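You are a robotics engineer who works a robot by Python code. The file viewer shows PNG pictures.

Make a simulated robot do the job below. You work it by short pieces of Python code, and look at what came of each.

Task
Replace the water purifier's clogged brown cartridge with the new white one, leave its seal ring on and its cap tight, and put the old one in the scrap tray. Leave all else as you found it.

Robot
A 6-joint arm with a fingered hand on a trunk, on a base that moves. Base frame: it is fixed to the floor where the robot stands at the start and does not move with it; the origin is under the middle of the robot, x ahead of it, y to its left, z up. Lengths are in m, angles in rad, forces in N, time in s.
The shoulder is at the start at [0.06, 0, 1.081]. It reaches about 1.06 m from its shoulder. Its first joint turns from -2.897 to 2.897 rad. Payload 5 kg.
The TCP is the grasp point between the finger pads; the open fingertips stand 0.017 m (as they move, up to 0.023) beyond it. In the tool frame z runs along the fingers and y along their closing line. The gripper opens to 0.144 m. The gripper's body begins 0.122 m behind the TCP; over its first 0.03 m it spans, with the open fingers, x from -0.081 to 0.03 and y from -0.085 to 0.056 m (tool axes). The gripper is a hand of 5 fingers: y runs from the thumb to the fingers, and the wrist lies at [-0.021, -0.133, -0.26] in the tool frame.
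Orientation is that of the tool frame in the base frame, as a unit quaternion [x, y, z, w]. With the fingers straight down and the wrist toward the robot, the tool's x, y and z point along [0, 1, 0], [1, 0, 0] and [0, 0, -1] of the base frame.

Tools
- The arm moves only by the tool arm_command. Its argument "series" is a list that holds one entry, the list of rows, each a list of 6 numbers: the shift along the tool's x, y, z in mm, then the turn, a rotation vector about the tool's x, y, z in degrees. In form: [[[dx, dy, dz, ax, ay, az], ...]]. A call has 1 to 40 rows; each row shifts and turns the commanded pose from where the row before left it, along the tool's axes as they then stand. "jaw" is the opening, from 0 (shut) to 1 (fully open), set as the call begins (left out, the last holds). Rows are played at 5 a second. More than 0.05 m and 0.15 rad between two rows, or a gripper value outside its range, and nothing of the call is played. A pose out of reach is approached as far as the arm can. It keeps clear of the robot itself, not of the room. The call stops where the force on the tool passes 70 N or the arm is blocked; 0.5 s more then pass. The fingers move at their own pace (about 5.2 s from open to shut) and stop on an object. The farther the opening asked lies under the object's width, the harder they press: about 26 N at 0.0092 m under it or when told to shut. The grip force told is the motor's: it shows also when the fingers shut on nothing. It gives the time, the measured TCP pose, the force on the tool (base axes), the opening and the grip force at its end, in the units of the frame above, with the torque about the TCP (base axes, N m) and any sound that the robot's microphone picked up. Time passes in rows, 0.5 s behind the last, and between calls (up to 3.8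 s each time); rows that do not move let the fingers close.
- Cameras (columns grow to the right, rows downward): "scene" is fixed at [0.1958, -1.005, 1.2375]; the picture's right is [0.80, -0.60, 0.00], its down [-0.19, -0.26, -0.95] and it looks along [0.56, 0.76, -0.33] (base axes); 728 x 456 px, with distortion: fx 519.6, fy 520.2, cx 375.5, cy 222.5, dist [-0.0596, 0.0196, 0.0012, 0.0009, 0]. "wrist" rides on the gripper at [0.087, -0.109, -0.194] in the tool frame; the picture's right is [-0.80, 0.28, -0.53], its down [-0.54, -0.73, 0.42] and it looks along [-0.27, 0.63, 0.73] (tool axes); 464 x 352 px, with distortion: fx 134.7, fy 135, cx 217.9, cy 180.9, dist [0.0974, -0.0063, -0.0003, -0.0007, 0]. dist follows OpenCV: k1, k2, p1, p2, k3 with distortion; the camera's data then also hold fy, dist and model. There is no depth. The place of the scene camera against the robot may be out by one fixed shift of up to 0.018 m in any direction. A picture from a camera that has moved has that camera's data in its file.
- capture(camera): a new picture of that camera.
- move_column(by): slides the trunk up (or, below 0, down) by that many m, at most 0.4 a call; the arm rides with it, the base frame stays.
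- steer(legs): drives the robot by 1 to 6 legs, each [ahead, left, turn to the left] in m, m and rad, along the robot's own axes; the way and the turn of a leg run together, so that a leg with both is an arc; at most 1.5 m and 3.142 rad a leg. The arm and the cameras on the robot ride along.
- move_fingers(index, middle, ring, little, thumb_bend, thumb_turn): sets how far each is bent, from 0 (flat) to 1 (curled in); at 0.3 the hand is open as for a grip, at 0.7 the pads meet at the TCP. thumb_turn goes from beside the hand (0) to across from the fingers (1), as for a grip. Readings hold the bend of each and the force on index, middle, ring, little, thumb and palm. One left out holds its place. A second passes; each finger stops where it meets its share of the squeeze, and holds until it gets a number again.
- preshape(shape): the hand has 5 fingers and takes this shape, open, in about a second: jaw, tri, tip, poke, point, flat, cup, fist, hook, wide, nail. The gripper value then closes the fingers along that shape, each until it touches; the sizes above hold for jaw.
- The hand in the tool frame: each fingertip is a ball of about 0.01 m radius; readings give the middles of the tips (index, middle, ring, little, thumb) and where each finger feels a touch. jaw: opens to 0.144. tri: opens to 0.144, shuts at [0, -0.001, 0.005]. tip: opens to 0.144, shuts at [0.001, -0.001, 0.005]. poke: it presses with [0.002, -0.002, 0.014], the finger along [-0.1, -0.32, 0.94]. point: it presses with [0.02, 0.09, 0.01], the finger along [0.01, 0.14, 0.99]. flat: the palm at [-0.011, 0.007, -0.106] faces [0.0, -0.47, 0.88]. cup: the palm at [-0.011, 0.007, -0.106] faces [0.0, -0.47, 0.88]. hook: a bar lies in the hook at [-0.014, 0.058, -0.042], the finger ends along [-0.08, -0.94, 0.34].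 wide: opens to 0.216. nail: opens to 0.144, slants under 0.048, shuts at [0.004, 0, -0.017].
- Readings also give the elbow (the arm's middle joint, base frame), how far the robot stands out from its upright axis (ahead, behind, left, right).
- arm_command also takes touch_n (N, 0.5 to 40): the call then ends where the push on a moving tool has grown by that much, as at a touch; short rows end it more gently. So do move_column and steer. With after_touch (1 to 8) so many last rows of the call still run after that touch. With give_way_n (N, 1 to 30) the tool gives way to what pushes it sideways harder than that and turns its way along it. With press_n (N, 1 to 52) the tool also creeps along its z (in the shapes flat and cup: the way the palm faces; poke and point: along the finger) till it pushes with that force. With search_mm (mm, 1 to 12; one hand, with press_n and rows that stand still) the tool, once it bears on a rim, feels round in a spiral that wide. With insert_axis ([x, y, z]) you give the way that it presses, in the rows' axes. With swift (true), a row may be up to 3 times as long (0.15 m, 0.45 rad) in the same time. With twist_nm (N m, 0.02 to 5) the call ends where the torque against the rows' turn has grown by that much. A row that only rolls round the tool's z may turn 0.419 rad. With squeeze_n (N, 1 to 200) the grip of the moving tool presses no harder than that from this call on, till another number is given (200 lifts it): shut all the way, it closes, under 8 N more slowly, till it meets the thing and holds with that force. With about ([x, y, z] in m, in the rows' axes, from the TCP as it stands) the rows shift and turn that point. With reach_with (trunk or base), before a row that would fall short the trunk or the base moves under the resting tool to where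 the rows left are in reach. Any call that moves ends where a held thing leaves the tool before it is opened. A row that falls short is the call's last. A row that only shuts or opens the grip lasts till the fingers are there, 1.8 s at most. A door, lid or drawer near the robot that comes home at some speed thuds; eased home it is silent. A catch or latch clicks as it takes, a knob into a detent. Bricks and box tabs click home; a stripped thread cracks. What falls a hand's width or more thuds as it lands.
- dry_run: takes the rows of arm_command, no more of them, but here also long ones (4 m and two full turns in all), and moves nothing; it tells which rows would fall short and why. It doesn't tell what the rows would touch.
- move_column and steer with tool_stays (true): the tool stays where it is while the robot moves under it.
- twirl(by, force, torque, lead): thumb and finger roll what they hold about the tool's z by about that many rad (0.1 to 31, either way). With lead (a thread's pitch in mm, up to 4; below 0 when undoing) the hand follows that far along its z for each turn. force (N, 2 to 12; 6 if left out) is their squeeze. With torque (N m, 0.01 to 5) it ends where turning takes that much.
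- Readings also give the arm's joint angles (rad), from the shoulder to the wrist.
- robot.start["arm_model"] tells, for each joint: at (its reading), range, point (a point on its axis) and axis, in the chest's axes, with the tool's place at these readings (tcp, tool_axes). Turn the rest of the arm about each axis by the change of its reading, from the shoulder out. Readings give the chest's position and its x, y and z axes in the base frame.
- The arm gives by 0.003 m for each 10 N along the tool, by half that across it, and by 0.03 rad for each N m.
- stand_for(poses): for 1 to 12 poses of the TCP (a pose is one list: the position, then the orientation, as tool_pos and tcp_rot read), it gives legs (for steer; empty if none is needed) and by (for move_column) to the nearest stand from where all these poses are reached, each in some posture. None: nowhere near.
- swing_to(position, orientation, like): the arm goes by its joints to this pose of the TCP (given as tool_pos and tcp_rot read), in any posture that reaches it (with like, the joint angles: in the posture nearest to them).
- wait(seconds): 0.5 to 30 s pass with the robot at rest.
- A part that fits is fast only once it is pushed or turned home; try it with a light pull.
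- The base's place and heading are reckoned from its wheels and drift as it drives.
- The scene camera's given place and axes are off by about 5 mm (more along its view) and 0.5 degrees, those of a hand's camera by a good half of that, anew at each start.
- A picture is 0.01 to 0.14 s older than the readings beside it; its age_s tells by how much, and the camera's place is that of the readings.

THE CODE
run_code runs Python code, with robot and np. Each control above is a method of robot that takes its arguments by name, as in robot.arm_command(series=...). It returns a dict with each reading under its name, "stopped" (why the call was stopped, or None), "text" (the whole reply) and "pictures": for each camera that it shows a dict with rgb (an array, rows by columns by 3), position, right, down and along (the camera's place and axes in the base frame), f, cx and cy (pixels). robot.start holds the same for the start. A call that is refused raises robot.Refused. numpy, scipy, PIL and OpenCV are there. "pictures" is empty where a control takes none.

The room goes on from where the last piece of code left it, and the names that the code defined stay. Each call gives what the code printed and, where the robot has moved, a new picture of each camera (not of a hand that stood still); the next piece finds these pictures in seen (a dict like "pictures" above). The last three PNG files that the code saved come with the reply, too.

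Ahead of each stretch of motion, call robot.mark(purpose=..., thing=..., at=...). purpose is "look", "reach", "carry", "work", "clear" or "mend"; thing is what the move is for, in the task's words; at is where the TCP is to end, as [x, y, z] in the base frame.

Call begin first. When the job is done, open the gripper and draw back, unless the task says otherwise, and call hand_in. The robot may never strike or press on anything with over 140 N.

Request:
begin()

```text
The code runs in /workdir/runs/start0.
t: 0.0
tool_pos: [0.3782, -0.2557, 1.1069]
tcp_rot: [0.707, 0.707, 0.0, 0.0]
wrist_force: [0.8, 0.0, 0.4]
moment: [-0.02, 0.03, 0.0]
gripper_width: 0.1435
finger_force: 0.0
shape: jaw
bend: [0.3, 0.3, 0.3, 0.3, 0.3, 0.97]
finger forces: [0.0, 0.0, 0.1, 0.0, 0.0, 0.0]
fingertips: [[0.0085, 0.0798, 0.0046], [-0.0152, 0.0819, 0.0056], [-0.0397, 0.0824, 0.0001], [-0.0606, 0.0799, -0.026], [-0.0001, -0.0826, 0.003]]
joint angles: [0.983, -0.325, 0.0, 2.14, 0.293, 1.208, -1.564]
elbow: [0.0188, 0.0635, 1.4263]
trunk travel left (down, up): [-0.49, 0.1]
robot x, y, heading: [-0.0005, 0.0003, -0.002]
stands out: [0.485, 0.319, 0.319, 0.344]
chest position: [0.0005, 0.0, 1.0803]
chest axes: [[1.0, 0.0, -0.0001], [0.0, 1.0, 0.0001], [0.0001, -0.0001, 1.0]]
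at 0 s; pictures: scene, wrist
```

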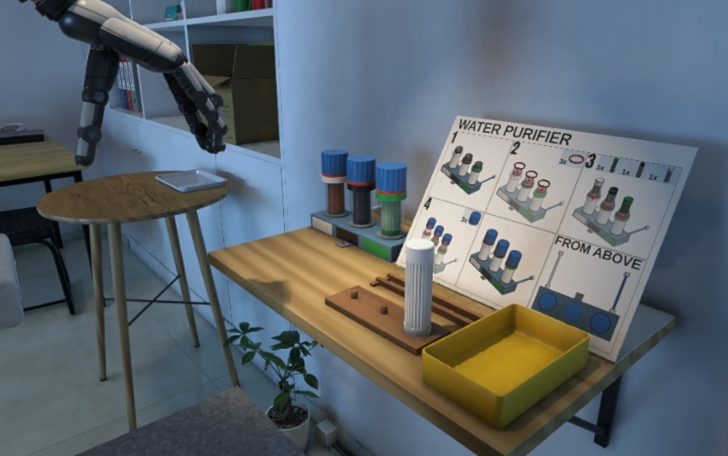

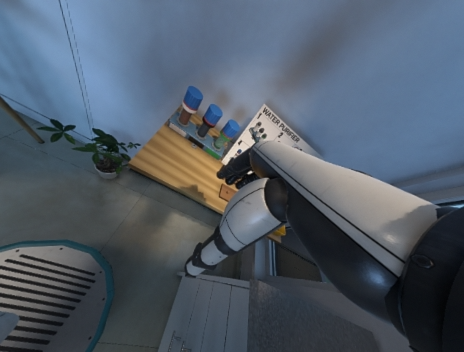

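```python
from PIL import Image
import cv2, json
S=robot.start
print(S.keys())
for k,v in S.items():
    if k!='pictures': print(k, v)
for c,p in S['pictures'].items():
    print(c,{k:v for k,v in p.items() if k!='rgb'})
def crop(p,box,sc,name):
    im=Image.fromarray(np.asarray(p['rgb']).astype(np.uint8)).crop(box)
    im=im.resize((int(im.width*sc),int(im.height*sc)),Image.BICUBIC); im.save(name)
p=S['pictures']['scene']
crop(p,(295,135,445,285),7,'a.png')
crop(p,(400,105,710,365),4,'b.png')
crop(p,(310,220,600,440),4,'c.png')
```

```text
dict_keys(['stopped', 'text', 't', 'tool_pos', 'tcp_rot', 'wrist_force', 'moment', 'gripper_width', 'finger_force', 'shape', 'bend', 'finger forces', 'fingertips', 'joint angles', 'elbow', 'trunk travel left (down, up)', 'robot x, y, heading', 'stands out', 'chest position', 'chest axes', 'pictures', 'arm_model'])
stopped None
text t: 0.0
tool_pos: [0.3782, -0.2557, 1.1069]
tcp_rot: [0.707, 0.707, 0.0, 0.0]
wrist_force: [0.8, 0.0, 0.4]
moment: [-0.02, 0.03, 0.0]
gripper_width: 0.1435
finger_force: 0.0
shape: jaw
bend: [0.3, 0.3, 0.3, 0.3, 0.3, 0.97]
finger forces: [0.0, 0.0, 0.1, 0.0, 0.0, 0.0]
fingertips: [[0.0085, 0.0798, 0.0046], [-0.0152, 0.0819, 0.0056], [-0.0397, 0.0824, 0.0001], [-0.0606, 0.0799, -0.026], [-0.0001, -0.0826, 0.003]]
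joint angles: [0.983, -0.325, 0.0, 2.14, 0.293, 1.208, -1.564]
elbow: [0.0188, 0.0635, 1.4263]
trunk travel left (down, up): [-0.49, 0.1]
robot x, y, heading: [-0.0005, 0.0003, -0.002]
stands out: [0.485, 0.319, 0.319, 0.344]
chest position: [0.0005, 0.0, 1.0803]
chest axes: [[1.0, 0.0, -0.0001], [0.0, 1.0, 0.0001], [0.0001, -0.0001, 1.0]]
t 0.0
tool_pos [0.3782, -0.2557, 1.1069]
tcp_rot [0.707, 0.707, 0.0, 0.0]
wrist_force [0.8, 0.0, 0.4]
moment [-0.02, 0.03, 0.0]
gripper_width 0.1435
finger_force 0.0
shape jaw
bend [0.3, 0.3, 0.3, 0.3, 0.3, 0.97]
finger forces [0.0, 0.0, 0.1, 0.0, 0.0, 0.0]
fingertips [[0.0085, 0.0798, 0.0046], [-0.0152, 0.0819, 0.0056], [-0.0397, 0.0824, 0.0001], [-0.0606, 0.0799, -0.026], [-0.0001, -0.0826, 0.003]]
joint angles [0.983, -0.325, 0.0, 2.14, 0.293, 1.208, -1.564]
elbow [0.0188, 0.0635, 1.4263]
trunk travel left (down, up) [-0.49, 0.1]
robot x, y, heading [-0.0005, 0.0003, -0.002]
stands out [0.485, 0.319, 0.319, 0.344]
chest position [0.0005, 0.0, 1.0803]
chest axes [[1.0, 0.0, -0.0001], [0.0, 1.0, 0.0001], [0.0001, -0.0001, 1.0]]
arm_model {'at': [0.98332, -0.32428, 0.0, 2.13925, 0.29287, 1.20742, -1.56451], 'range': [[-2.86234, 2.86234], [-1.46608, 2.05949], [0.0, 0.0], [0.03491, 2.56563], [-2.86234, 2.86234], [-2.86234, 2.86234], [-3.00197, 3.00197]], 'point': [[0.0599, 0.0001, -0.1714], [0.0599, 0.0001, 0.0002], [0.0412, 0.0283, 0.1008], [0.018, 0.0631, 0.348], [0.0938, -0.0508, 0.3543], [0.2439, -0.2762, 0.2869], [0.286, -0.2762, 0.231]], 'axis': [[0.0001, -0.0001, -1.0], [0.8323, 0.5543, 0.0], [0.0, 0.0, 0.0], [0.8323, 0.5543, 0.0], [0.5379, -0.8077, -0.2416], [0.9925, 0.0053, 0.1218], [0.6019, -0.0001, -0.7986]], 'slides': [False, False, False, False, False, False, False], 'tcp': [0.3772, -0.2549, 0.0267], 'tool_axes': [[0.0001, 1.0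, 0.0], [1.0, -0.0001, 0.0001], [0.0001, 0.0, -1.0]]}
scene {'position': array([ 0.1958, -1.005 ,  1.2375]), 'right': array([ 0.8024, -0.5968,  0.    ]), 'down': array([-0.1947, -0.2618, -0.9453]), 'along': array([ 0.5642,  0.7585, -0.3262]), 'f': 519.6, 'cx': 375.5, 'cy': 222.5, 'fy': 520.2, 'dist': array([-0.0596,  0.0196,  0.0012,  0.0009,  0.    ]), 'model': 'radial', 'age_s': 0.076}
wrist {'position': array([ 0.2689, -0.1683,  1.3001]), 'right': array([ 0.2839, -0.7961,  0.5345]), 'down': array([-0.7258, -0.5427, -0.4228]), 'along': array([ 0.6266, -0.2679, -0.7319]), 'f': 134.7, 'cx': 217.9, 'cy': 180.9, 'fy': 135.0, 'dist': array([ 0.0974, -0.0063, -0.0003, -0.0007,  0.    ]), 'model': 'radial', 'age_s': 0.096}
at 0 s; pictures: a.png, b.png, c.png
```

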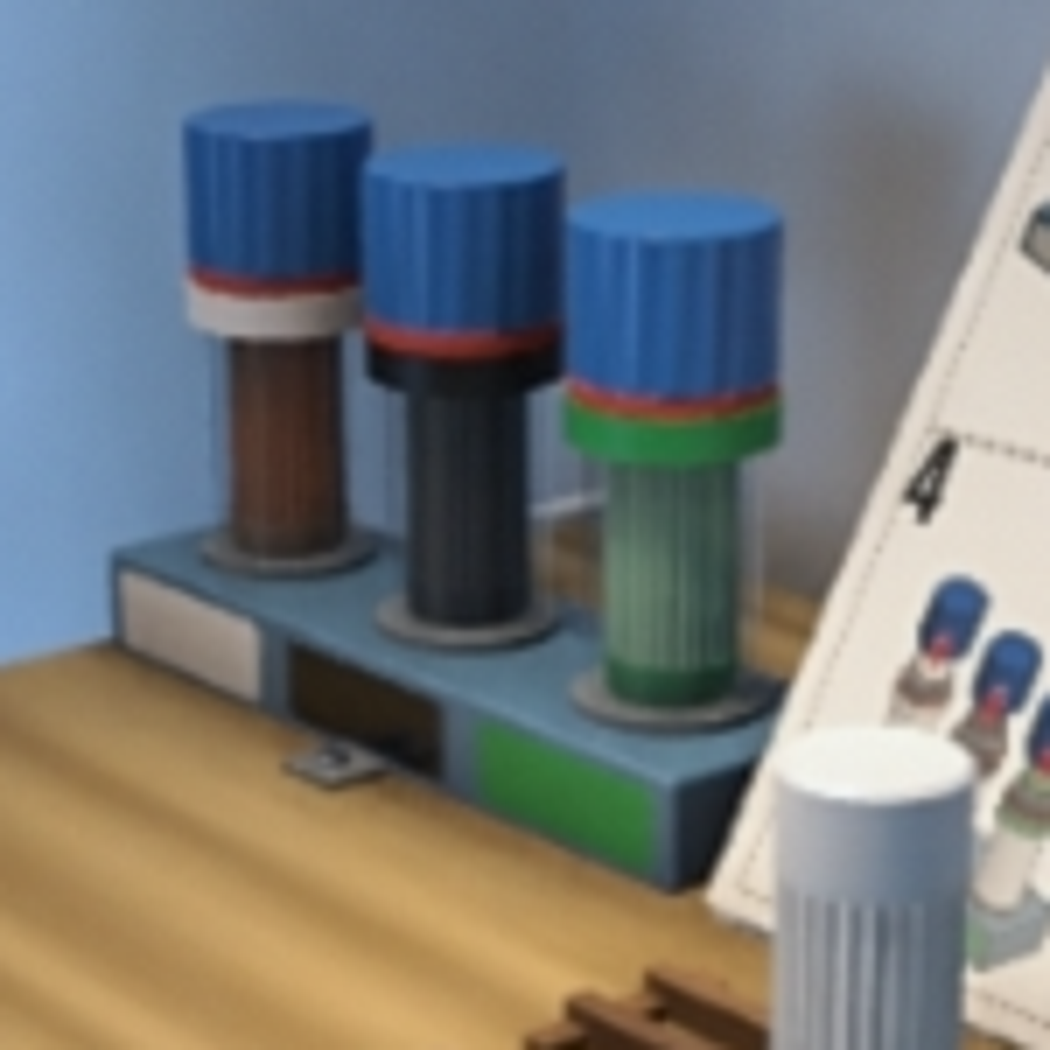

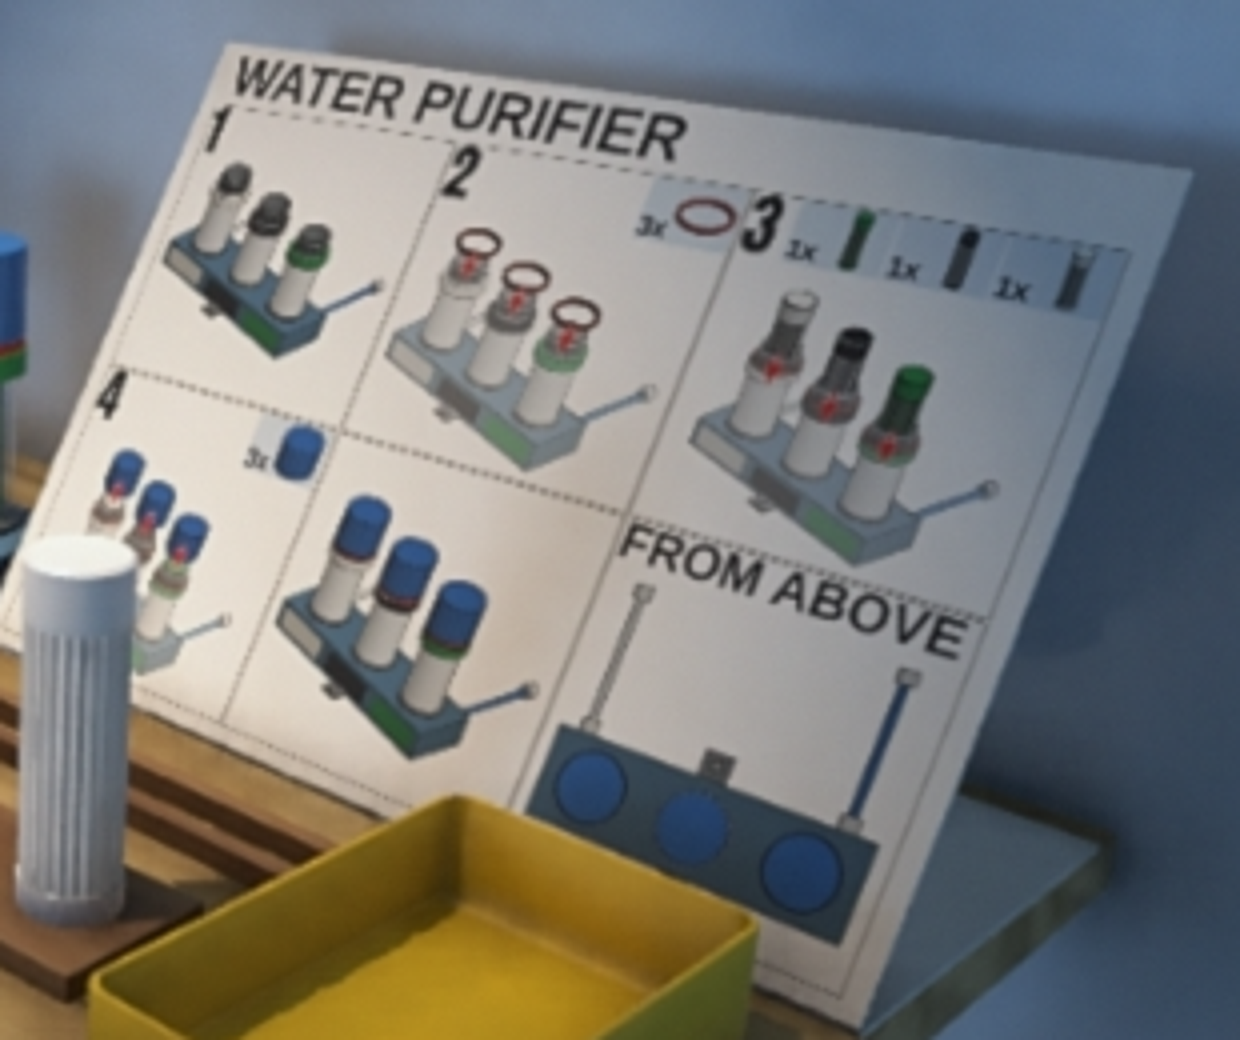

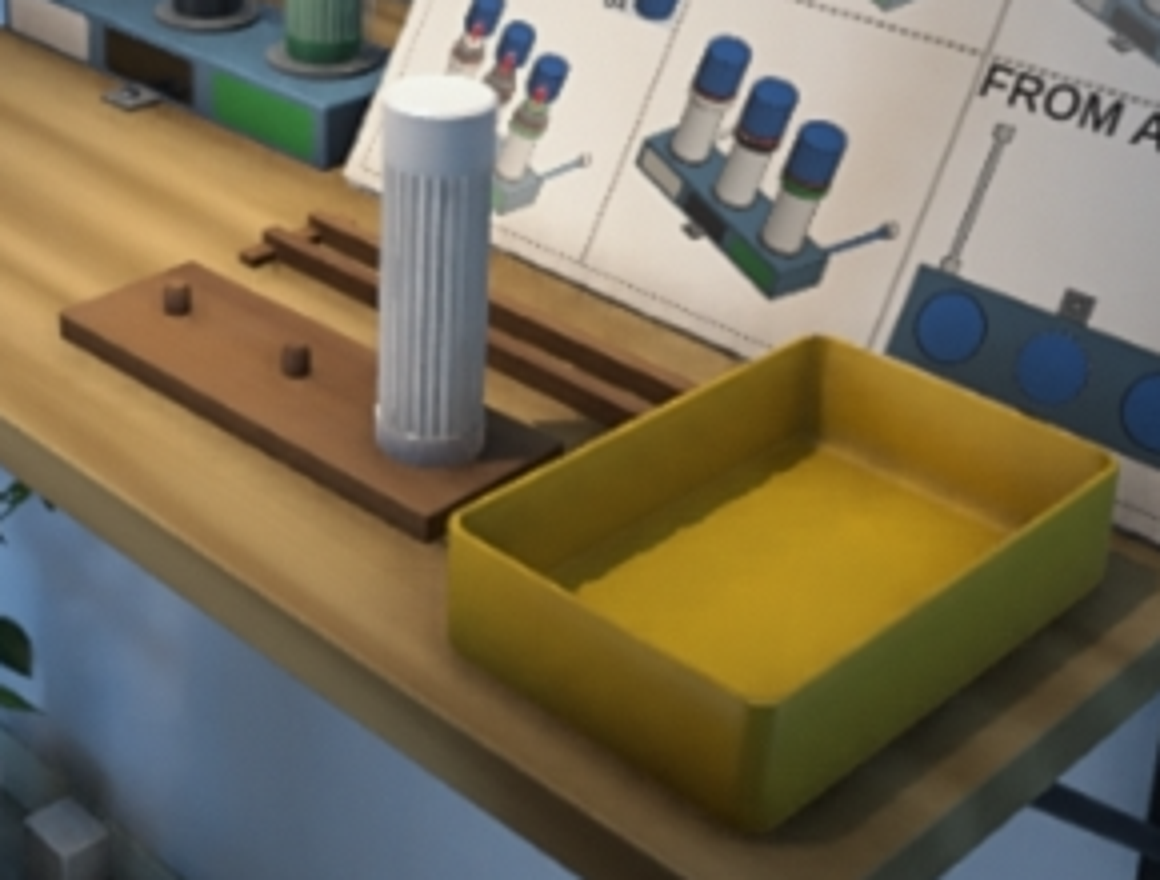

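```python
from scipy.spatial.transform import Rotation as Rot
def cap(c,n=4):
    ps=[robot.capture(camera=c)['pictures'][c] for i in range(n)]
    p=dict(ps[-1]); p['rgb']=np.mean([np.asarray(q['rgb'],float) for q in ps],0)
    return p
sc0=cap('scene',6); w0=cap('wrist',6)
def K(p): return np.array([[p['f'],0,p['cx']],[0,p['fy'],p['cy']],[0,0,1]])
def Rc(p): return np.array([p['right'],p['down'],p['along']])
def ray(p,uv):
    x=cv2.undistortPointsIter(np.array([[uv]],float),K(p),np.array(p['dist']),None,None,(3,100,1e-9))[0,0]
    d=Rc(p).T@np.array([x[0],x[1],1]); return np.array(p['position']),d/np.linalg.norm(d)
def proj(p,X):
    X=np.atleast_2d(np.array(X,float)); Y=(X-p['position'])@Rc(p).T
    return cv2.projectPoints(Y,np.zeros(3),np.zeros(3),K(p),np.array(p['dist']))[0][:,0]
def onz(p,uv,z):
    o,d=ray(p,uv); return o+d*(z-o[2])/d[2]
def tri(*obs):
    A=np.zeros((3,3));b=np.zeros(3)
    for p,uv in obs:
        o,d=ray(p,uv);M=np.eye(3)-np.outer(d,d);A+=M;b+=M@o
    X=np.linalg.solve(A,b)
    return X,[np.round(proj(p,X)[0]-uv,1) for p,uv in obs]
from PIL import ImageDraw
def crop(p,box,sc,name,pts=None,lines=None,gamma=1,grid=True):
    a=np.clip(np.asarray(p['rgb'],float)/255,0,1)**gamma*255
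    im=Image.fromarray(a.astype(np.uint8)).crop(box)
    im=im.resize((int(im.width*sc),int(im.height*sc)),Image.BICUBIC)
    d=ImageDraw.Draw(im)
    f=lambda u,v:((u-box[0]+.5)*sc,(v-box[1]+.5)*sc)
    if grid:
        st=10 if sc>=4 else 20
        for u in range(-(-box[0]//st)*st,box[2],st):
            x,_=f(u,0); d.line([(x,0),(x,8)],fill='yellow'); d.text((x+2,8),str(u),fill='yellow')
        for v in range(-(-box[1]//st)*st,box[3],st):
            _,y=f(0,v); d.line([(0,y),(8,y)],fill='yellow'); d.text((10,y-5),str(v),fill='yellow')
    if pts is not None:
        for u,v in proj(p,pts):
            x,y=f(u,v); d.ellipse([x-1.5,y-1.5,x+1.5,y+1.5],fill=(255,0,255))
    if lines is not None:
        for L in lines:
            d.line([f(u,v) for u,v in proj(p,L)],fill=(0,255,0),width=1)
    im.save(name)
crop(w0,(155,75,265,185),9,'a.png',gamma=.8)
crop(w0,(110,70,330,260),5,'b.png',gamma=.8)
crop(sc0,(300,140,420,270),8,'c.png',gamma=.8)
```

```text
at 0 s; pictures: a.png, b.png, c.png
```

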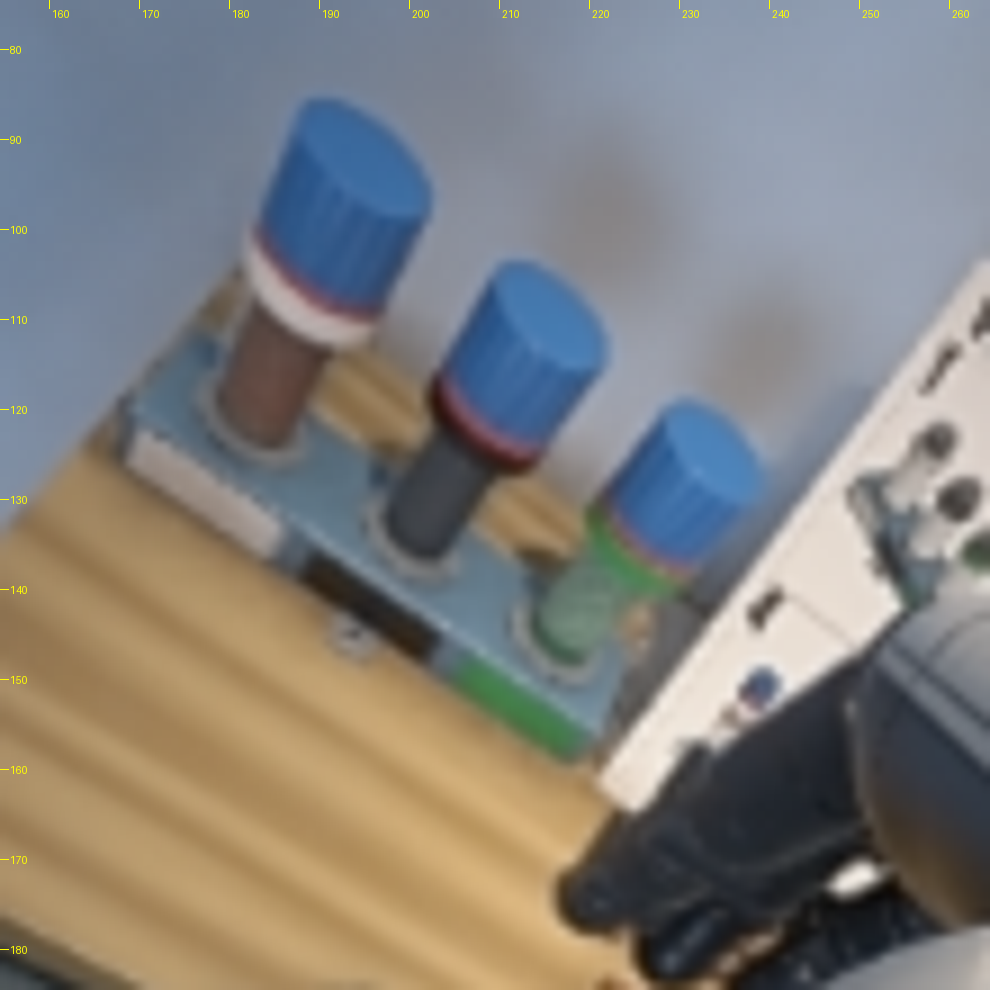

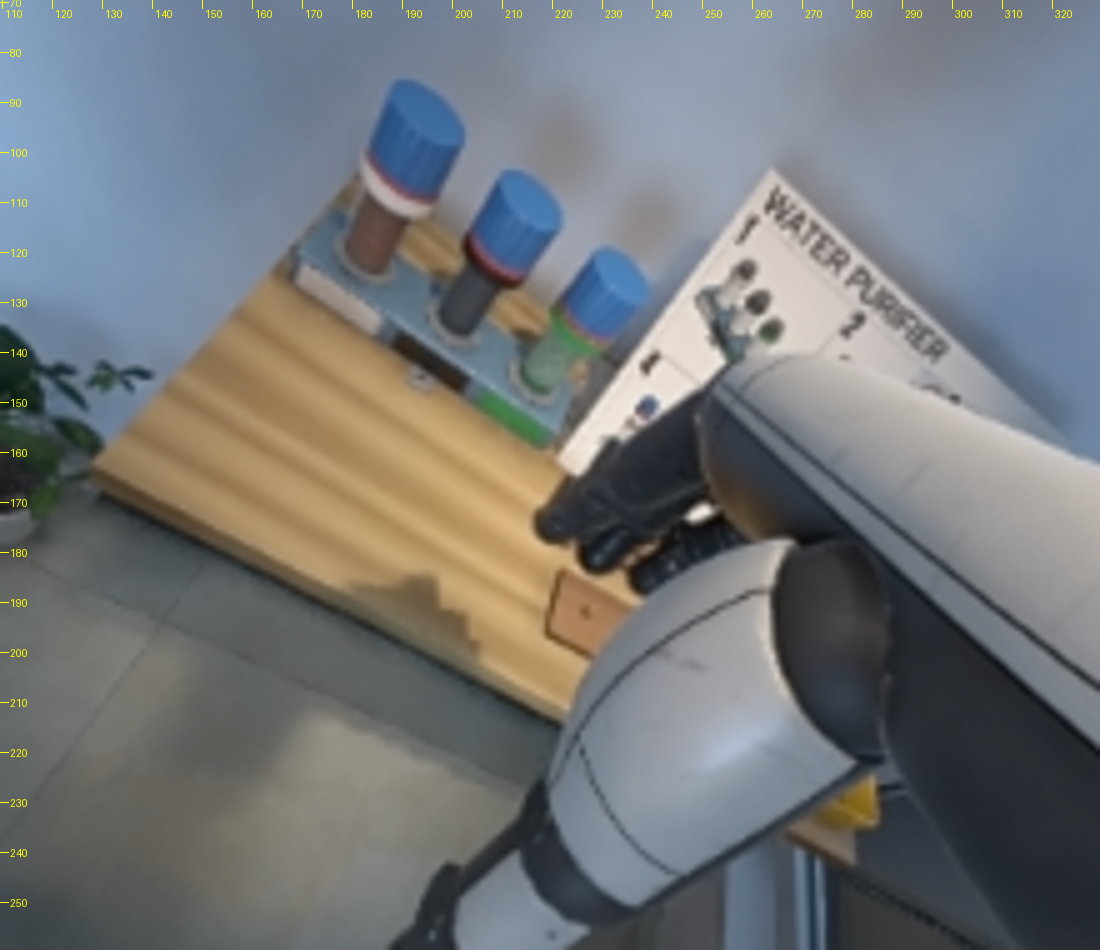

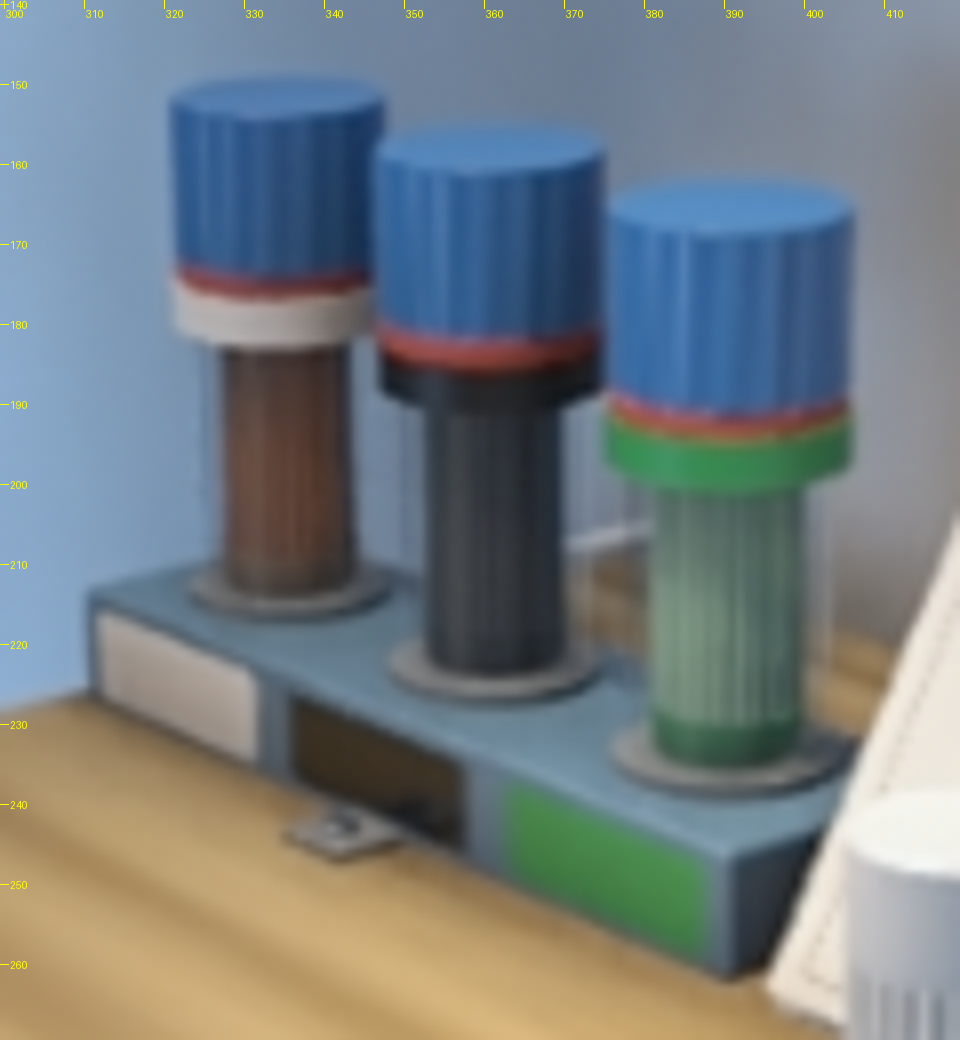

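```python
np.set_printoptions(precision=4,suppress=True,linewidth=160)
pairs={'cap1':((334.2,151.4),(195.2,92.0)),'cap2':((360.8,157.8),(215.3,109.8)),'cap3':((391,165.1),(233.3,125)),
'screw':((342.3,242.7),(193.6,144.8)),'tabcorner':((207.5,253),(127.8,162.6)),'signTL':((456.5,115.5),(264,103.3)),'peg1':((353.8,292),(226.5,191.8)),'baseFL':((310,213.5),(168.3,119.3)),'baseFRb':((390.5,262),(218.5,159.5))}
for k,(a,b) in pairs.items(): print(k,tri((sc0,a),(w0,b)))
R0=Rot.from_quat(S['tcp_rot']).as_matrix(); tips=np.array(S['fingertips'])@R0.T+S['tool_pos']
print(tips, proj(sc0,tips), proj(w0,tips))
crop(sc0,(50,60,260,270),5,'a.png',pts=tips,gamma=.7)
crop(sc0,(315,225,485,365),6,'b.png',gamma=.8)
crop(w0,(160,140,300,290),7,'c.png',pts=tips,gamma=.7)
```

```text
cap1 (array([ 0.7857, -0.0661,  1.0216]), [array([ 0.9, -1.8]), array([-0.7,  1.1])])
cap2 (array([ 0.7927, -0.1545,  1.0204]), [array([ 0.6, -1.3]), array([-0.5,  0.6])])
cap3 (array([ 0.7995, -0.2442,  1.02  ]), [array([ 0.5, -1. ]), array([-0.4,  0.4])])
screw (array([ 0.7448, -0.1566,  0.8496]), [array([ 1.6, -2.1]), array([-0.7,  0.9])])
tabcorner (array([ 0.5049, -0.0275,  0.8415]), [array([ 2.4, -1.6]), array([-1.4,  1.3])])
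signTL (array([ 0.9122, -0.3002,  1.1122]), [array([ 0.5, -1.7]), array([-0.7,  0.7])])
peg1 (array([ 0.6163, -0.3838,  0.8631]), [array([ 0.9, -1. ]), array([-0.3,  0.4])])
baseFL (array([ 0.7463, -0.0222,  0.8781]), [array([ 1.5, -1.9]), array([-0.8,  1. ])])
baseFRb (array([ 0.7655, -0.2928,  0.8489]), [array([ 1.9, -2.7]), array([-0.8,  0.9])])
[[ 0.458  -0.2472  1.1023]
 [ 0.4601 -0.2709  1.1013]
 [ 0.4606 -0.2954  1.1068]
 [ 0.4581 -0.3163  1.1329]
 [ 0.2956 -0.2558  1.1039]] [[212.9937 140.7273]
 [220.1983 143.5115]
 [226.474  142.0921]
 [228.7696 125.4858]
 [ 95.4534 154.4659]] [[223.0038 175.772 ]
 [231.5756 181.3429]
 [241.79   186.1966]
 [257.6588 187.537 ]
 [196.8684 265.4632]]
at 0 s; pictures: a.png, b.png, c.png
```

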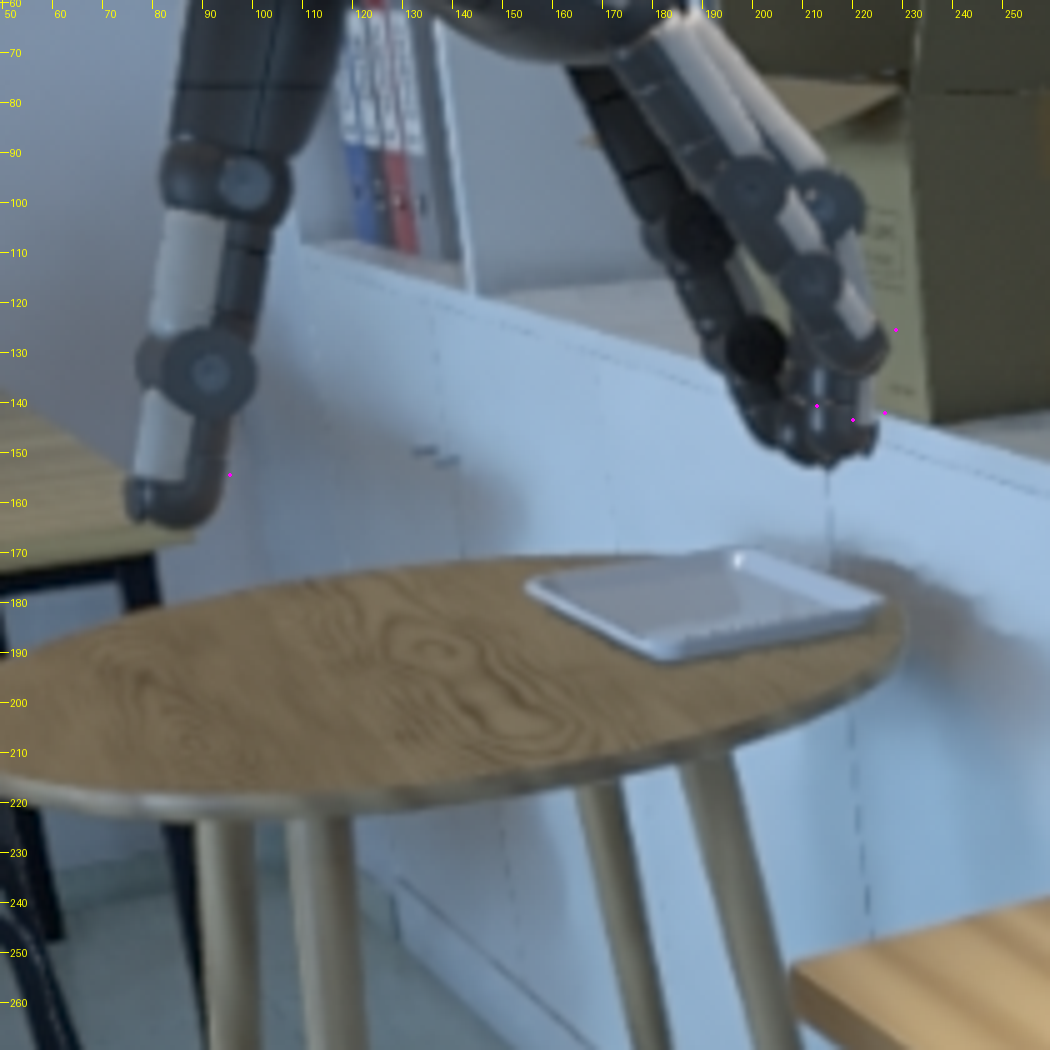

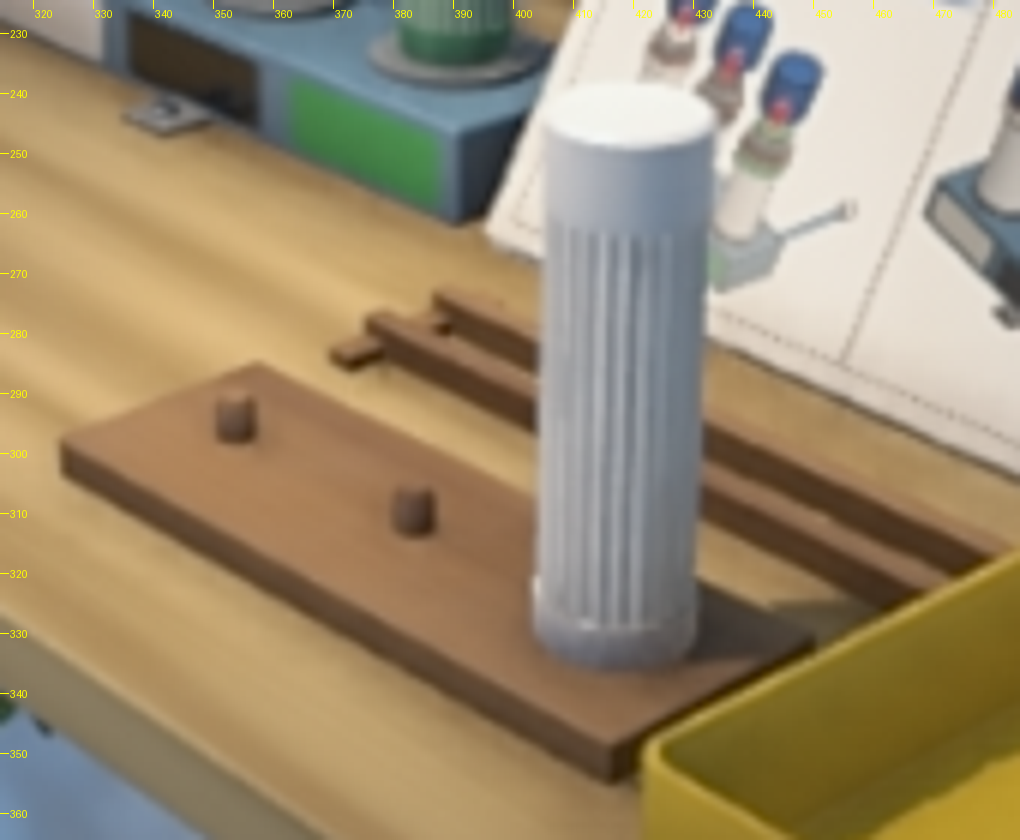

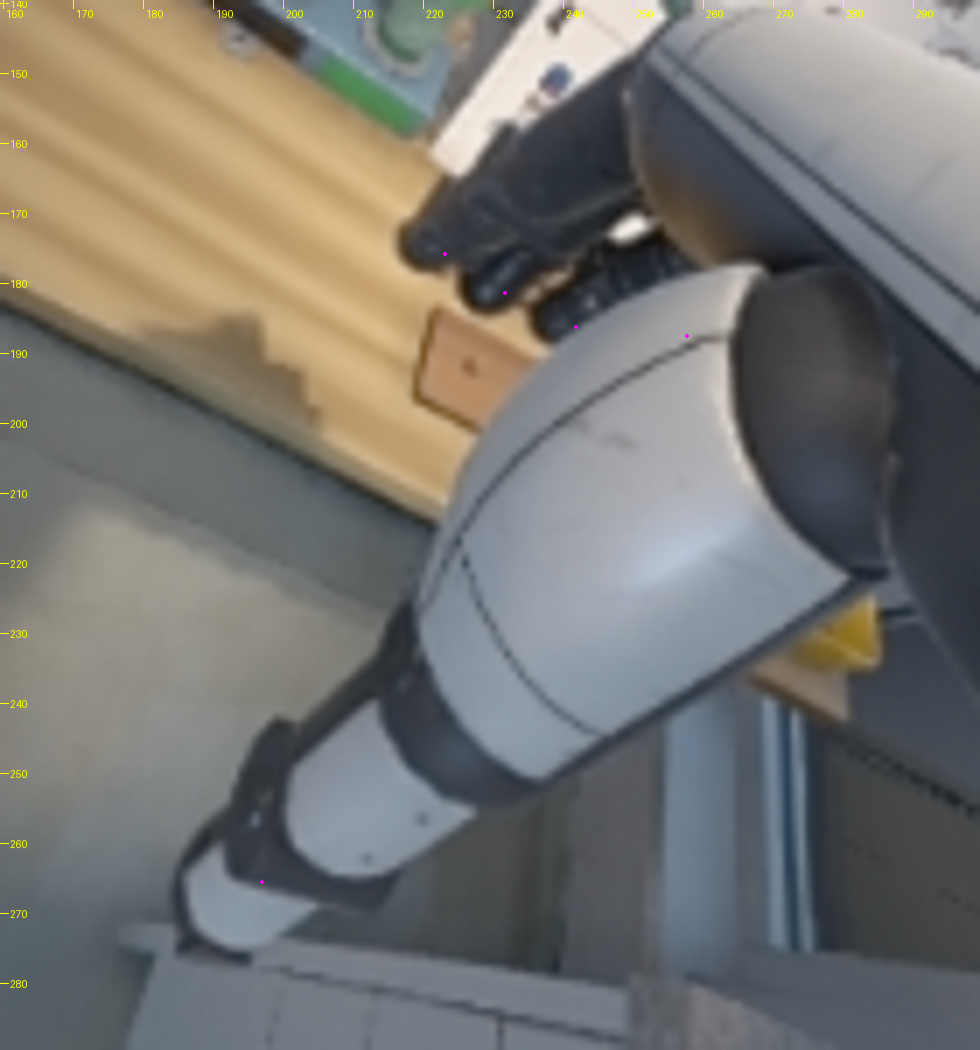

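```python
crop(sc0,(410,290,690,456),4,'a.png',gamma=.7)
crop(w0,(0,150,464,352),2.5,'b.png',gamma=.6)
crop(sc0,(0,230,360,456),3,'c.png',gamma=.6)
for k,uv in dict(tabBR=(677,317),tabFR=(517,447),trayFLb=(422,381),trayFRb=(500,428),trayBRb=(586,366),signBL=(395.5,263),signBR=(615,362),rackFL=(325,303),rackFR=(416,355)).items(): print(k,onz(sc0,uv,0.847))
print(onz(sc0,(416.8,329.5),0.855))
```

```text
tabBR [ 0.9775 -0.7261  0.847 ]
tabFR [ 0.5658 -0.7516  0.847 ]
trayFLb [ 0.5617 -0.6087  0.847 ]
trayFRb [ 0.5737 -0.7221  0.847 ]
trayBRb [ 0.7511 -0.7131  0.847 ]
signBL [ 0.7622 -0.3065  0.847 ]
signBR [ 0.7894 -0.7314  0.847 ]
rackFL [ 0.5724 -0.3639  0.847 ]
rackFR [ 0.5928 -0.5614  0.847 ]
[ 0.6274 -0.5226  0.855 ]
at 0 s; pictures: a.png, b.png, c.png
```

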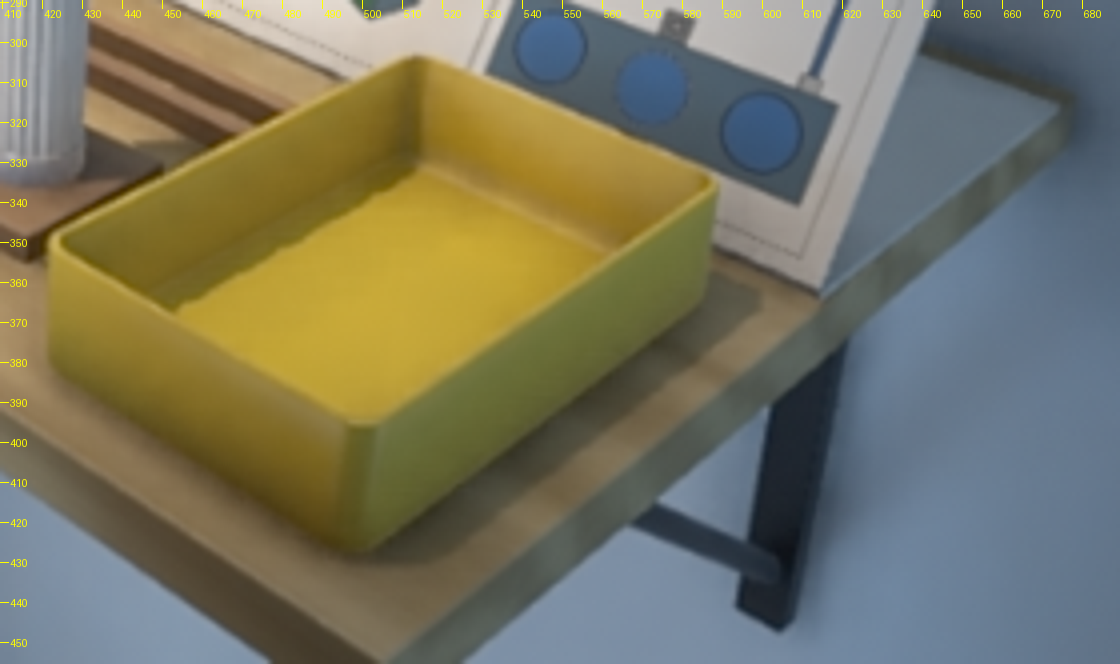

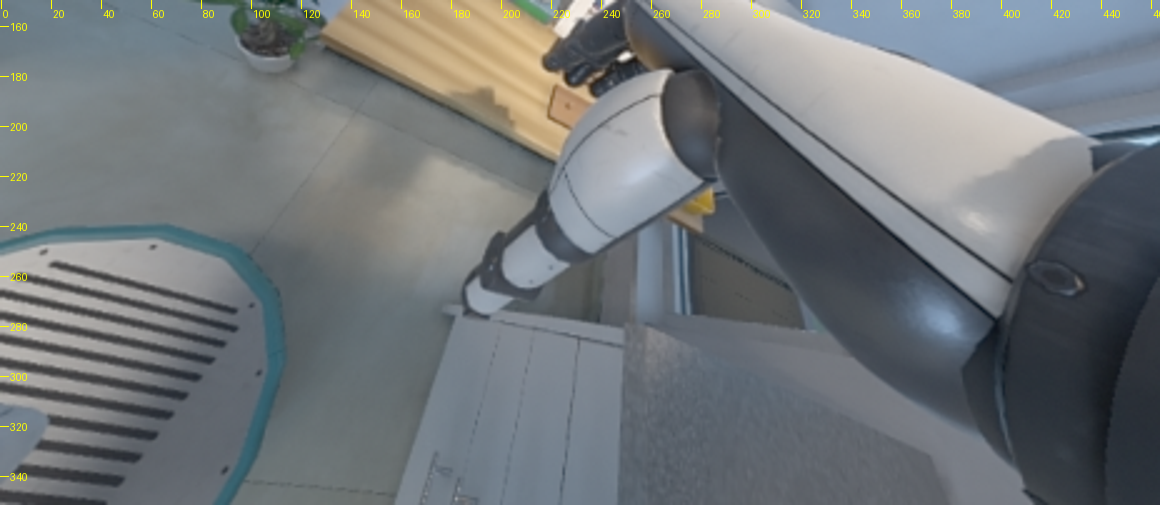

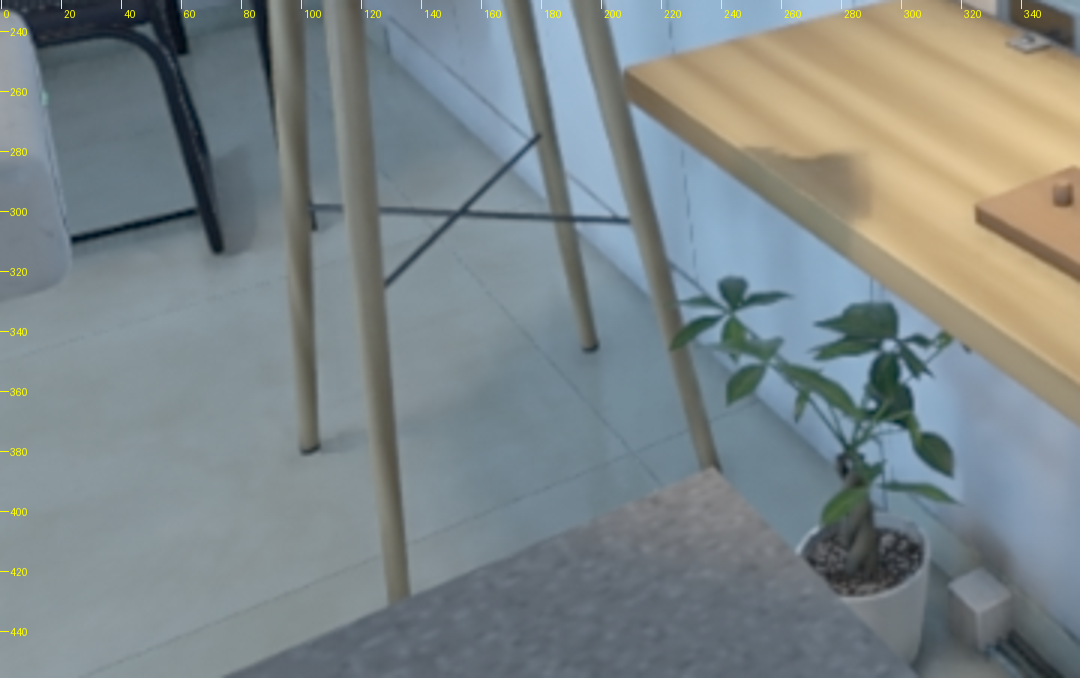

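```python
from scipy.optimize import least_squares
pairs.update({'cab':((237.3,385),(249.5,278.5)),'trayFR':((499,395),(284.5,234.5)),'rackFL':((324.5,297.8),(219.2,196.5)),'rackBL':((357.3,284.7),(222,183.8))})
def adj(p,x,Rt=None):
    # x: shift(3), rotvec(3); in base axes (scene) or camera axes (wrist)
    q=dict(p); R=Rc(p); U,_,Vt=np.linalg.svd(R); R=U@Vt
    q['position']=np.array(p['position'])+R.T@x[:3]
    R2=Rot.from_rotvec(x[3:]).as_matrix()@R
    q['right'],q['down'],q['along']=R2
    return q
names=list(pairs)
X0=np.array([tri((sc0,a),(w0,b))[0] for a,b in pairs.values()])
tipobs=[(4,(86,157)),(3,(220,127)),(1,(212,145.5))]
def res(x):
    s=adj(sc0,x[:6]);w=adj(w0,x[6:12]);X=x[12:].reshape(-1,3)
    r=[(proj(s,X)-np.array([pairs[k][0] for k in names])).ravel()/.5,(proj(w,X)-np.array([pairs[k][1] for k in names])).ravel()/.5]
    r+=[(proj(s,tips[i])[0]-uv)/1.2 for i,uv in tipobs]
    r+=[x[:3]/.009,x[3:6]/.006,x[6:9]/.003,x[9:12]/.004]
    r+=[np.array([X[0,2]-X[2,2],X[0,2]-X[1,2]])/.0005]
    return np.concatenate(r)
o=least_squares(res,np.r_[np.zeros(12),X0.ravel()],x_scale=.01)
print(o.cost,o.x[:12])
for k,X in zip(names,o.x[12:].reshape(-1,3)): print(k,X)
xs,xw=o.x[:6].copy(),o.x[6:12].copy()
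AM=S['arm_model']
P_=np.array(AM['point']);A_=np.array(AM['axis']);q_=np.array(AM['at']);RG=np.array(AM['range'])
def fk(q,pts=False):
    R=np.eye(3);t=np.zeros(3);out=[]
    for i in range(7):
        out.append(R@P_[i]+t)
        if i==2: continue
        Ri=Rot.from_rotvec(A_[i]/np.linalg.norm(A_[i])*(q[i]-q_[i])).as_matrix()
        t=t+R@(P_[i]-Ri@P_[i]);R=R@Ri
    p=R@np.array(AM['tcp'])+t;Rt=R@np.array(AM['tool_axes']).T
    return (p,Rt,np.array(out)) if pts else (p,Rt)
idx=[0,1,3,4,5,6]
def ik(p,Rt,q0):
    def f(x):
        q=np.zeros(7);q[idx]=x;a,b=fk(q)
        return np.r_[a-p,0.3*Rot.from_matrix(b@Rt.T).as_rotvec()]
    o=least_squares(f,np.clip(np.array(q0)[idx],RG[idx,0]+1e-4,RG[idx,1]-1e-4),bounds=(RG[idx,0],RG[idx,1]),max_nfev=40)
    q=np.zeros(7);q[idx]=o.x;return q,np.linalg.norm(o.fun)
RD=np.array([[0,1,0],[1,0,0],[0,0,-1.]])
def Ry(yaw): return Rot.from_euler('z',yaw,degrees=True).as_matrix()@RD
for chest in ([0,0,1.08],[0.15,-0.08,1.13],[0.22,-0.08,1.15]):
    print('chest',chest)
    for sg in (1,-1):
        q=q_.copy()
        for yaw in range(0,sg*271,sg*15):
            q,e=ik(np.array([0.79,-0.07,1.0])-chest,Ry(yaw),q)
            if yaw%30==0 or e>.002: print(yaw,q.round(2),round(e,4))
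            if e>.002:break
```

```text
12.18538367394692 [ 0.0041 -0.0018 -0.0029 -0.0004 -0.0106 -0.0019  0.0013 -0.0028  0.0031 -0.0032  0.0026  0.0029]
cap1 [ 0.8058 -0.0611  1.0174]
cap2 [ 0.8115 -0.1524  1.0174]
cap3 [ 0.8176 -0.2438  1.0175]
screw [ 0.7611 -0.1542  0.8432]
tabcorner [ 0.5162 -0.025   0.8376]
signTL [ 0.9329 -0.3004  1.1104]
peg1 [ 0.6289 -0.385   0.8599]
baseFL [ 0.7646 -0.0166  0.8714]
baseFRb [ 0.7805 -0.2924  0.842 ]
cab [ 0.3641 -0.5419  0.8898]
trayFR [ 0.5859 -0.72    0.8838]
rackFL [ 0.588  -0.3613  0.8526]
rackBL [ 0.6578 -0.3541  0.8526]
chest [0, 0, 1.08]
0 [ 0.15  0.51  0.    1.43 -0.    0.66 -0.44] 0.0
30 [ 0.24  0.63  0.    1.24  0.31  1.01 -1.33] 0.0
60 [ 0.28  0.88  0.    0.82  0.18  1.57 -1.92] 0.0
90 [ 0.27  1.23  0.    0.21 -0.16  2.25 -2.52] 0.0228
0 [ 0.15  0.51  0.    1.43 -0.    0.66 -0.44] 0.0
-30 [ 0.04  0.51  0.    1.42 -0.67  0.78  0.57] 0.0
-60 [-0.05  0.64  0.    1.23 -1.01  1.24  1.03] 0.0
-90 [-0.09  0.89  0.    0.81 -1.23  1.85  1.13] 0.0
-120 [-0.08  1.23  0.    0.21 -1.66  2.61  0.92] 0.0242
chest [0.15, -0.08, 1.13]
0 [ 0.03  0.16  0.    2.05 -0.03  0.33 -0.16] 0.0
30 [ 0.16  0.24  0.    1.94  0.61  0.66 -1.44] 0.0
60 [ 0.22  0.4   0.    1.72  0.47  1.13 -2.01] 0.0
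90 [ 0.2   0.58  0.    1.44  0.18  1.59 -2.47] 0.0
120 [ 0.14  0.76  0.    1.15 -0.18  2.03 -2.98] 0.0
135 [ 0.06  0.73  0.    1.19 -0.27  1.98 -3.  ] 0.0502
0 [ 0.03  0.16  0.    2.05 -0.03  0.33 -0.16] 0.0
-30 [-0.13  0.18  0.    2.02 -0.95  0.63  1.1 ] 0.0
-60 [-0.23  0.31  0.    1.85 -1.09  1.1   1.45] 0.0
-90 [-0.25  0.48  0.    1.59 -1.11  1.56  1.61] 0.0
-120 [-0.21  0.67  0.    1.3  -1.12  2.    1.73] 0.0
-150 [-0.14  0.83  0.    1.03 -1.15  2.4   1.84] 0.0
-180 [-0.04  0.92  0.    0.87 -1.07  2.64  2.09] 0.0
-210 [ 0.05  0.89  0.    0.93 -0.65  2.45  2.68] 0.0
-240 [ 0.16  0.97  0.    0.81 -0.46  2.48  3.  ] 0.0511
chest [0.22, -0.08, 1.15]
0 [ 0.03  0.01  0.    2.28  0.03  0.23 -0.17] 0.0
30 [ 0.18  0.1   0.    2.18  0.75  0.6  -1.59] 0.0
60 [ 0.25  0.26  0.    1.97  0.55  1.05 -2.11] 0.0
90 [ 0.23  0.43  0.    1.73  0.25  1.46 -2.53] 0.0
120 [ 0.16  0.58  0.    1.5  -0.09  1.83 -2.97] 0.0
135 [ 0.06  0.58  0.    1.49 -0.21  1.84 -3.  ] 0.0416
0 [ 0.03  0.01  0.    2.28  0.03  0.23 -0.17] 0.0
-30 [-0.15  0.04  0.    2.25 -1.06  0.57  1.27] 0.0
-60 [-0.26  0.17  0.    2.09 -1.12  1.04  1.59] 0.0
-90 [-0.28  0.34  0.    1.86 -1.08  1.46  1.76] 0.0
-120 [-0.24  0.5   0.    1.62 -1.02  1.82  1.9 ] 0.0
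-150 [-0.15  0.63  0.    1.42 -0.94  2.11  2.09] 0.0
-180 [-0.05  0.69  0.    1.32 -0.76  2.23  2.39] 0.0
-210 [ 0.06  0.67  0.    1.35 -0.45  2.12  2.83] 0.0
-225 [ 0.13  0.65  0.    1.38 -0.3   2.05  3.  ] 0.0145
at 0 s; pictures: none, as the robot has not moved
```

```python
robot.mark(purpose='reach',thing="the purifier's cap",at=[0.52,-0.376,1.107])
r=robot.steer(legs=[[0.14,-0.12,0]])
print(r['text'])
```

```text
t: 1.6
tool_pos: [0.5168, -0.3731, 1.1074]
tcp_rot: [0.707, 0.707, 0.0, 0.0]
wrist_force: [0.6, 0.6, 0.5]
moment: [-0.05, 0.0, -0.03]
gripper_width: 0.144
finger_force: 0.1
shape: jaw
bend: [0.3, 0.3, 0.3, 0.3, 0.3, 0.97]
finger forces: [0.1, 0.0, 0.1, 0.0, 0.0, 0.0]
fingertips: [[0.0085, 0.0798, 0.0046], [-0.0152, 0.0819, 0.0056], [-0.0397, 0.0824, 0.0001], [-0.0606, 0.0799, -0.026], [-0.0001, -0.0826, 0.003]]
joint angles: [0.983, -0.325, 0.0, 2.138, 0.291, 1.208, -1.564]
elbow: [0.1532, -0.0548, 1.4277]
trunk travel left (down, up): [-0.49, 0.1]
robot x, y, heading: [0.1384, -0.1207, 0.005]
stands out: [0.485, 0.319, 0.319, 0.343]
chest position: [0.1389, -0.1195, 1.0814]
chest axes: [[1.0, 0.0013, 0.0004], [-0.0013, 1.0, -0.0003], [-0.0004, 0.0003, 1.0]]
at 2 s; pictures: scene, wrist
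```

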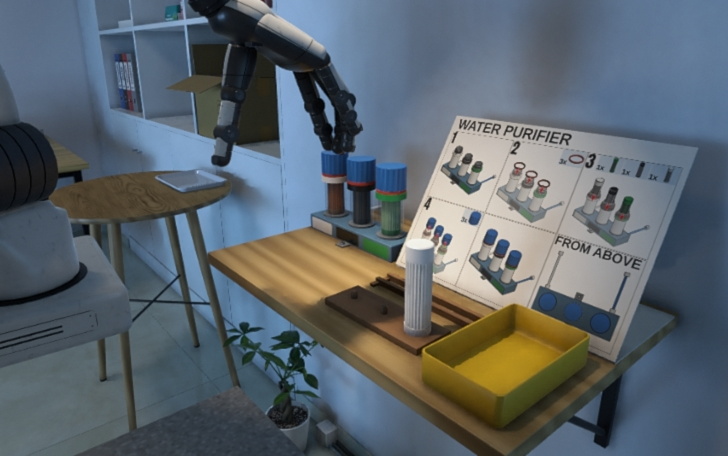

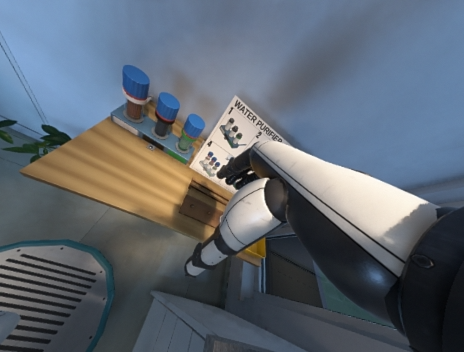

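```python
r1=r; sc1=cap('scene',4); w1=cap('wrist',6)
r=robot.preshape(shape='tri'); print(r['text'])
r1b=r; sc1b=cap('scene',4); w1b=cap('wrist',4)
def tipsW(r): return np.array(r['fingertips'])@Rot.from_quat(r['tcp_rot']).as_matrix().T+r['tool_pos']
crop(adj(sc1b,xs),(180,0,400,190),5,'a.png',pts=tipsW(r),gamma=.7)
crop(w1,(100,55,250,185),7,'b.png',gamma=.8)
crop(w1b,(150,150,300,300),7,'c.png',gamma=.7)
```

```text
t: 2.5
tool_pos: [0.5177, -0.3746, 1.1063]
tcp_rot: [0.707, 0.707, 0.0, 0.0]
wrist_force: [-0.4, 0.1, -0.2]
moment: [0.0, 0.01, -0.04]
gripper_width: 0.1423
finger_force: 0.0
shape: tri
bend: [0.31, 0.3, 0.92, 0.93, 0.31, 0.97]
finger forces: [0.0, 0.1, 0.0, 0.1, 0.0, 0.1]
fingertips: [[0.0117, 0.0806, 0.0045], [-0.0134, 0.082, 0.0062], [-0.0366, -0.0096, -0.0719], [-0.0524, -0.0129, -0.0807], [-0.0001, -0.0826, 0.003]]
joint angles: [0.983, -0.326, 0.0, 2.14, 0.293, 1.206, -1.564]
elbow: [0.1532, -0.0548, 1.4277]
trunk travel left (down, up): [-0.49, 0.1]
robot x, y, heading: [0.1386, -0.1208, 0.005]
stands out: [0.485, 0.319, 0.319, 0.344]
chest position: [0.1408, -0.1197, 1.0796]
chest axes: [[1.0, 0.0012, 0.0], [-0.0012, 1.0, 0.0001], [0.0, -0.0001, 1.0]]
at 3 s; pictures: scene, wrist, a.png, b.png, c.png
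```

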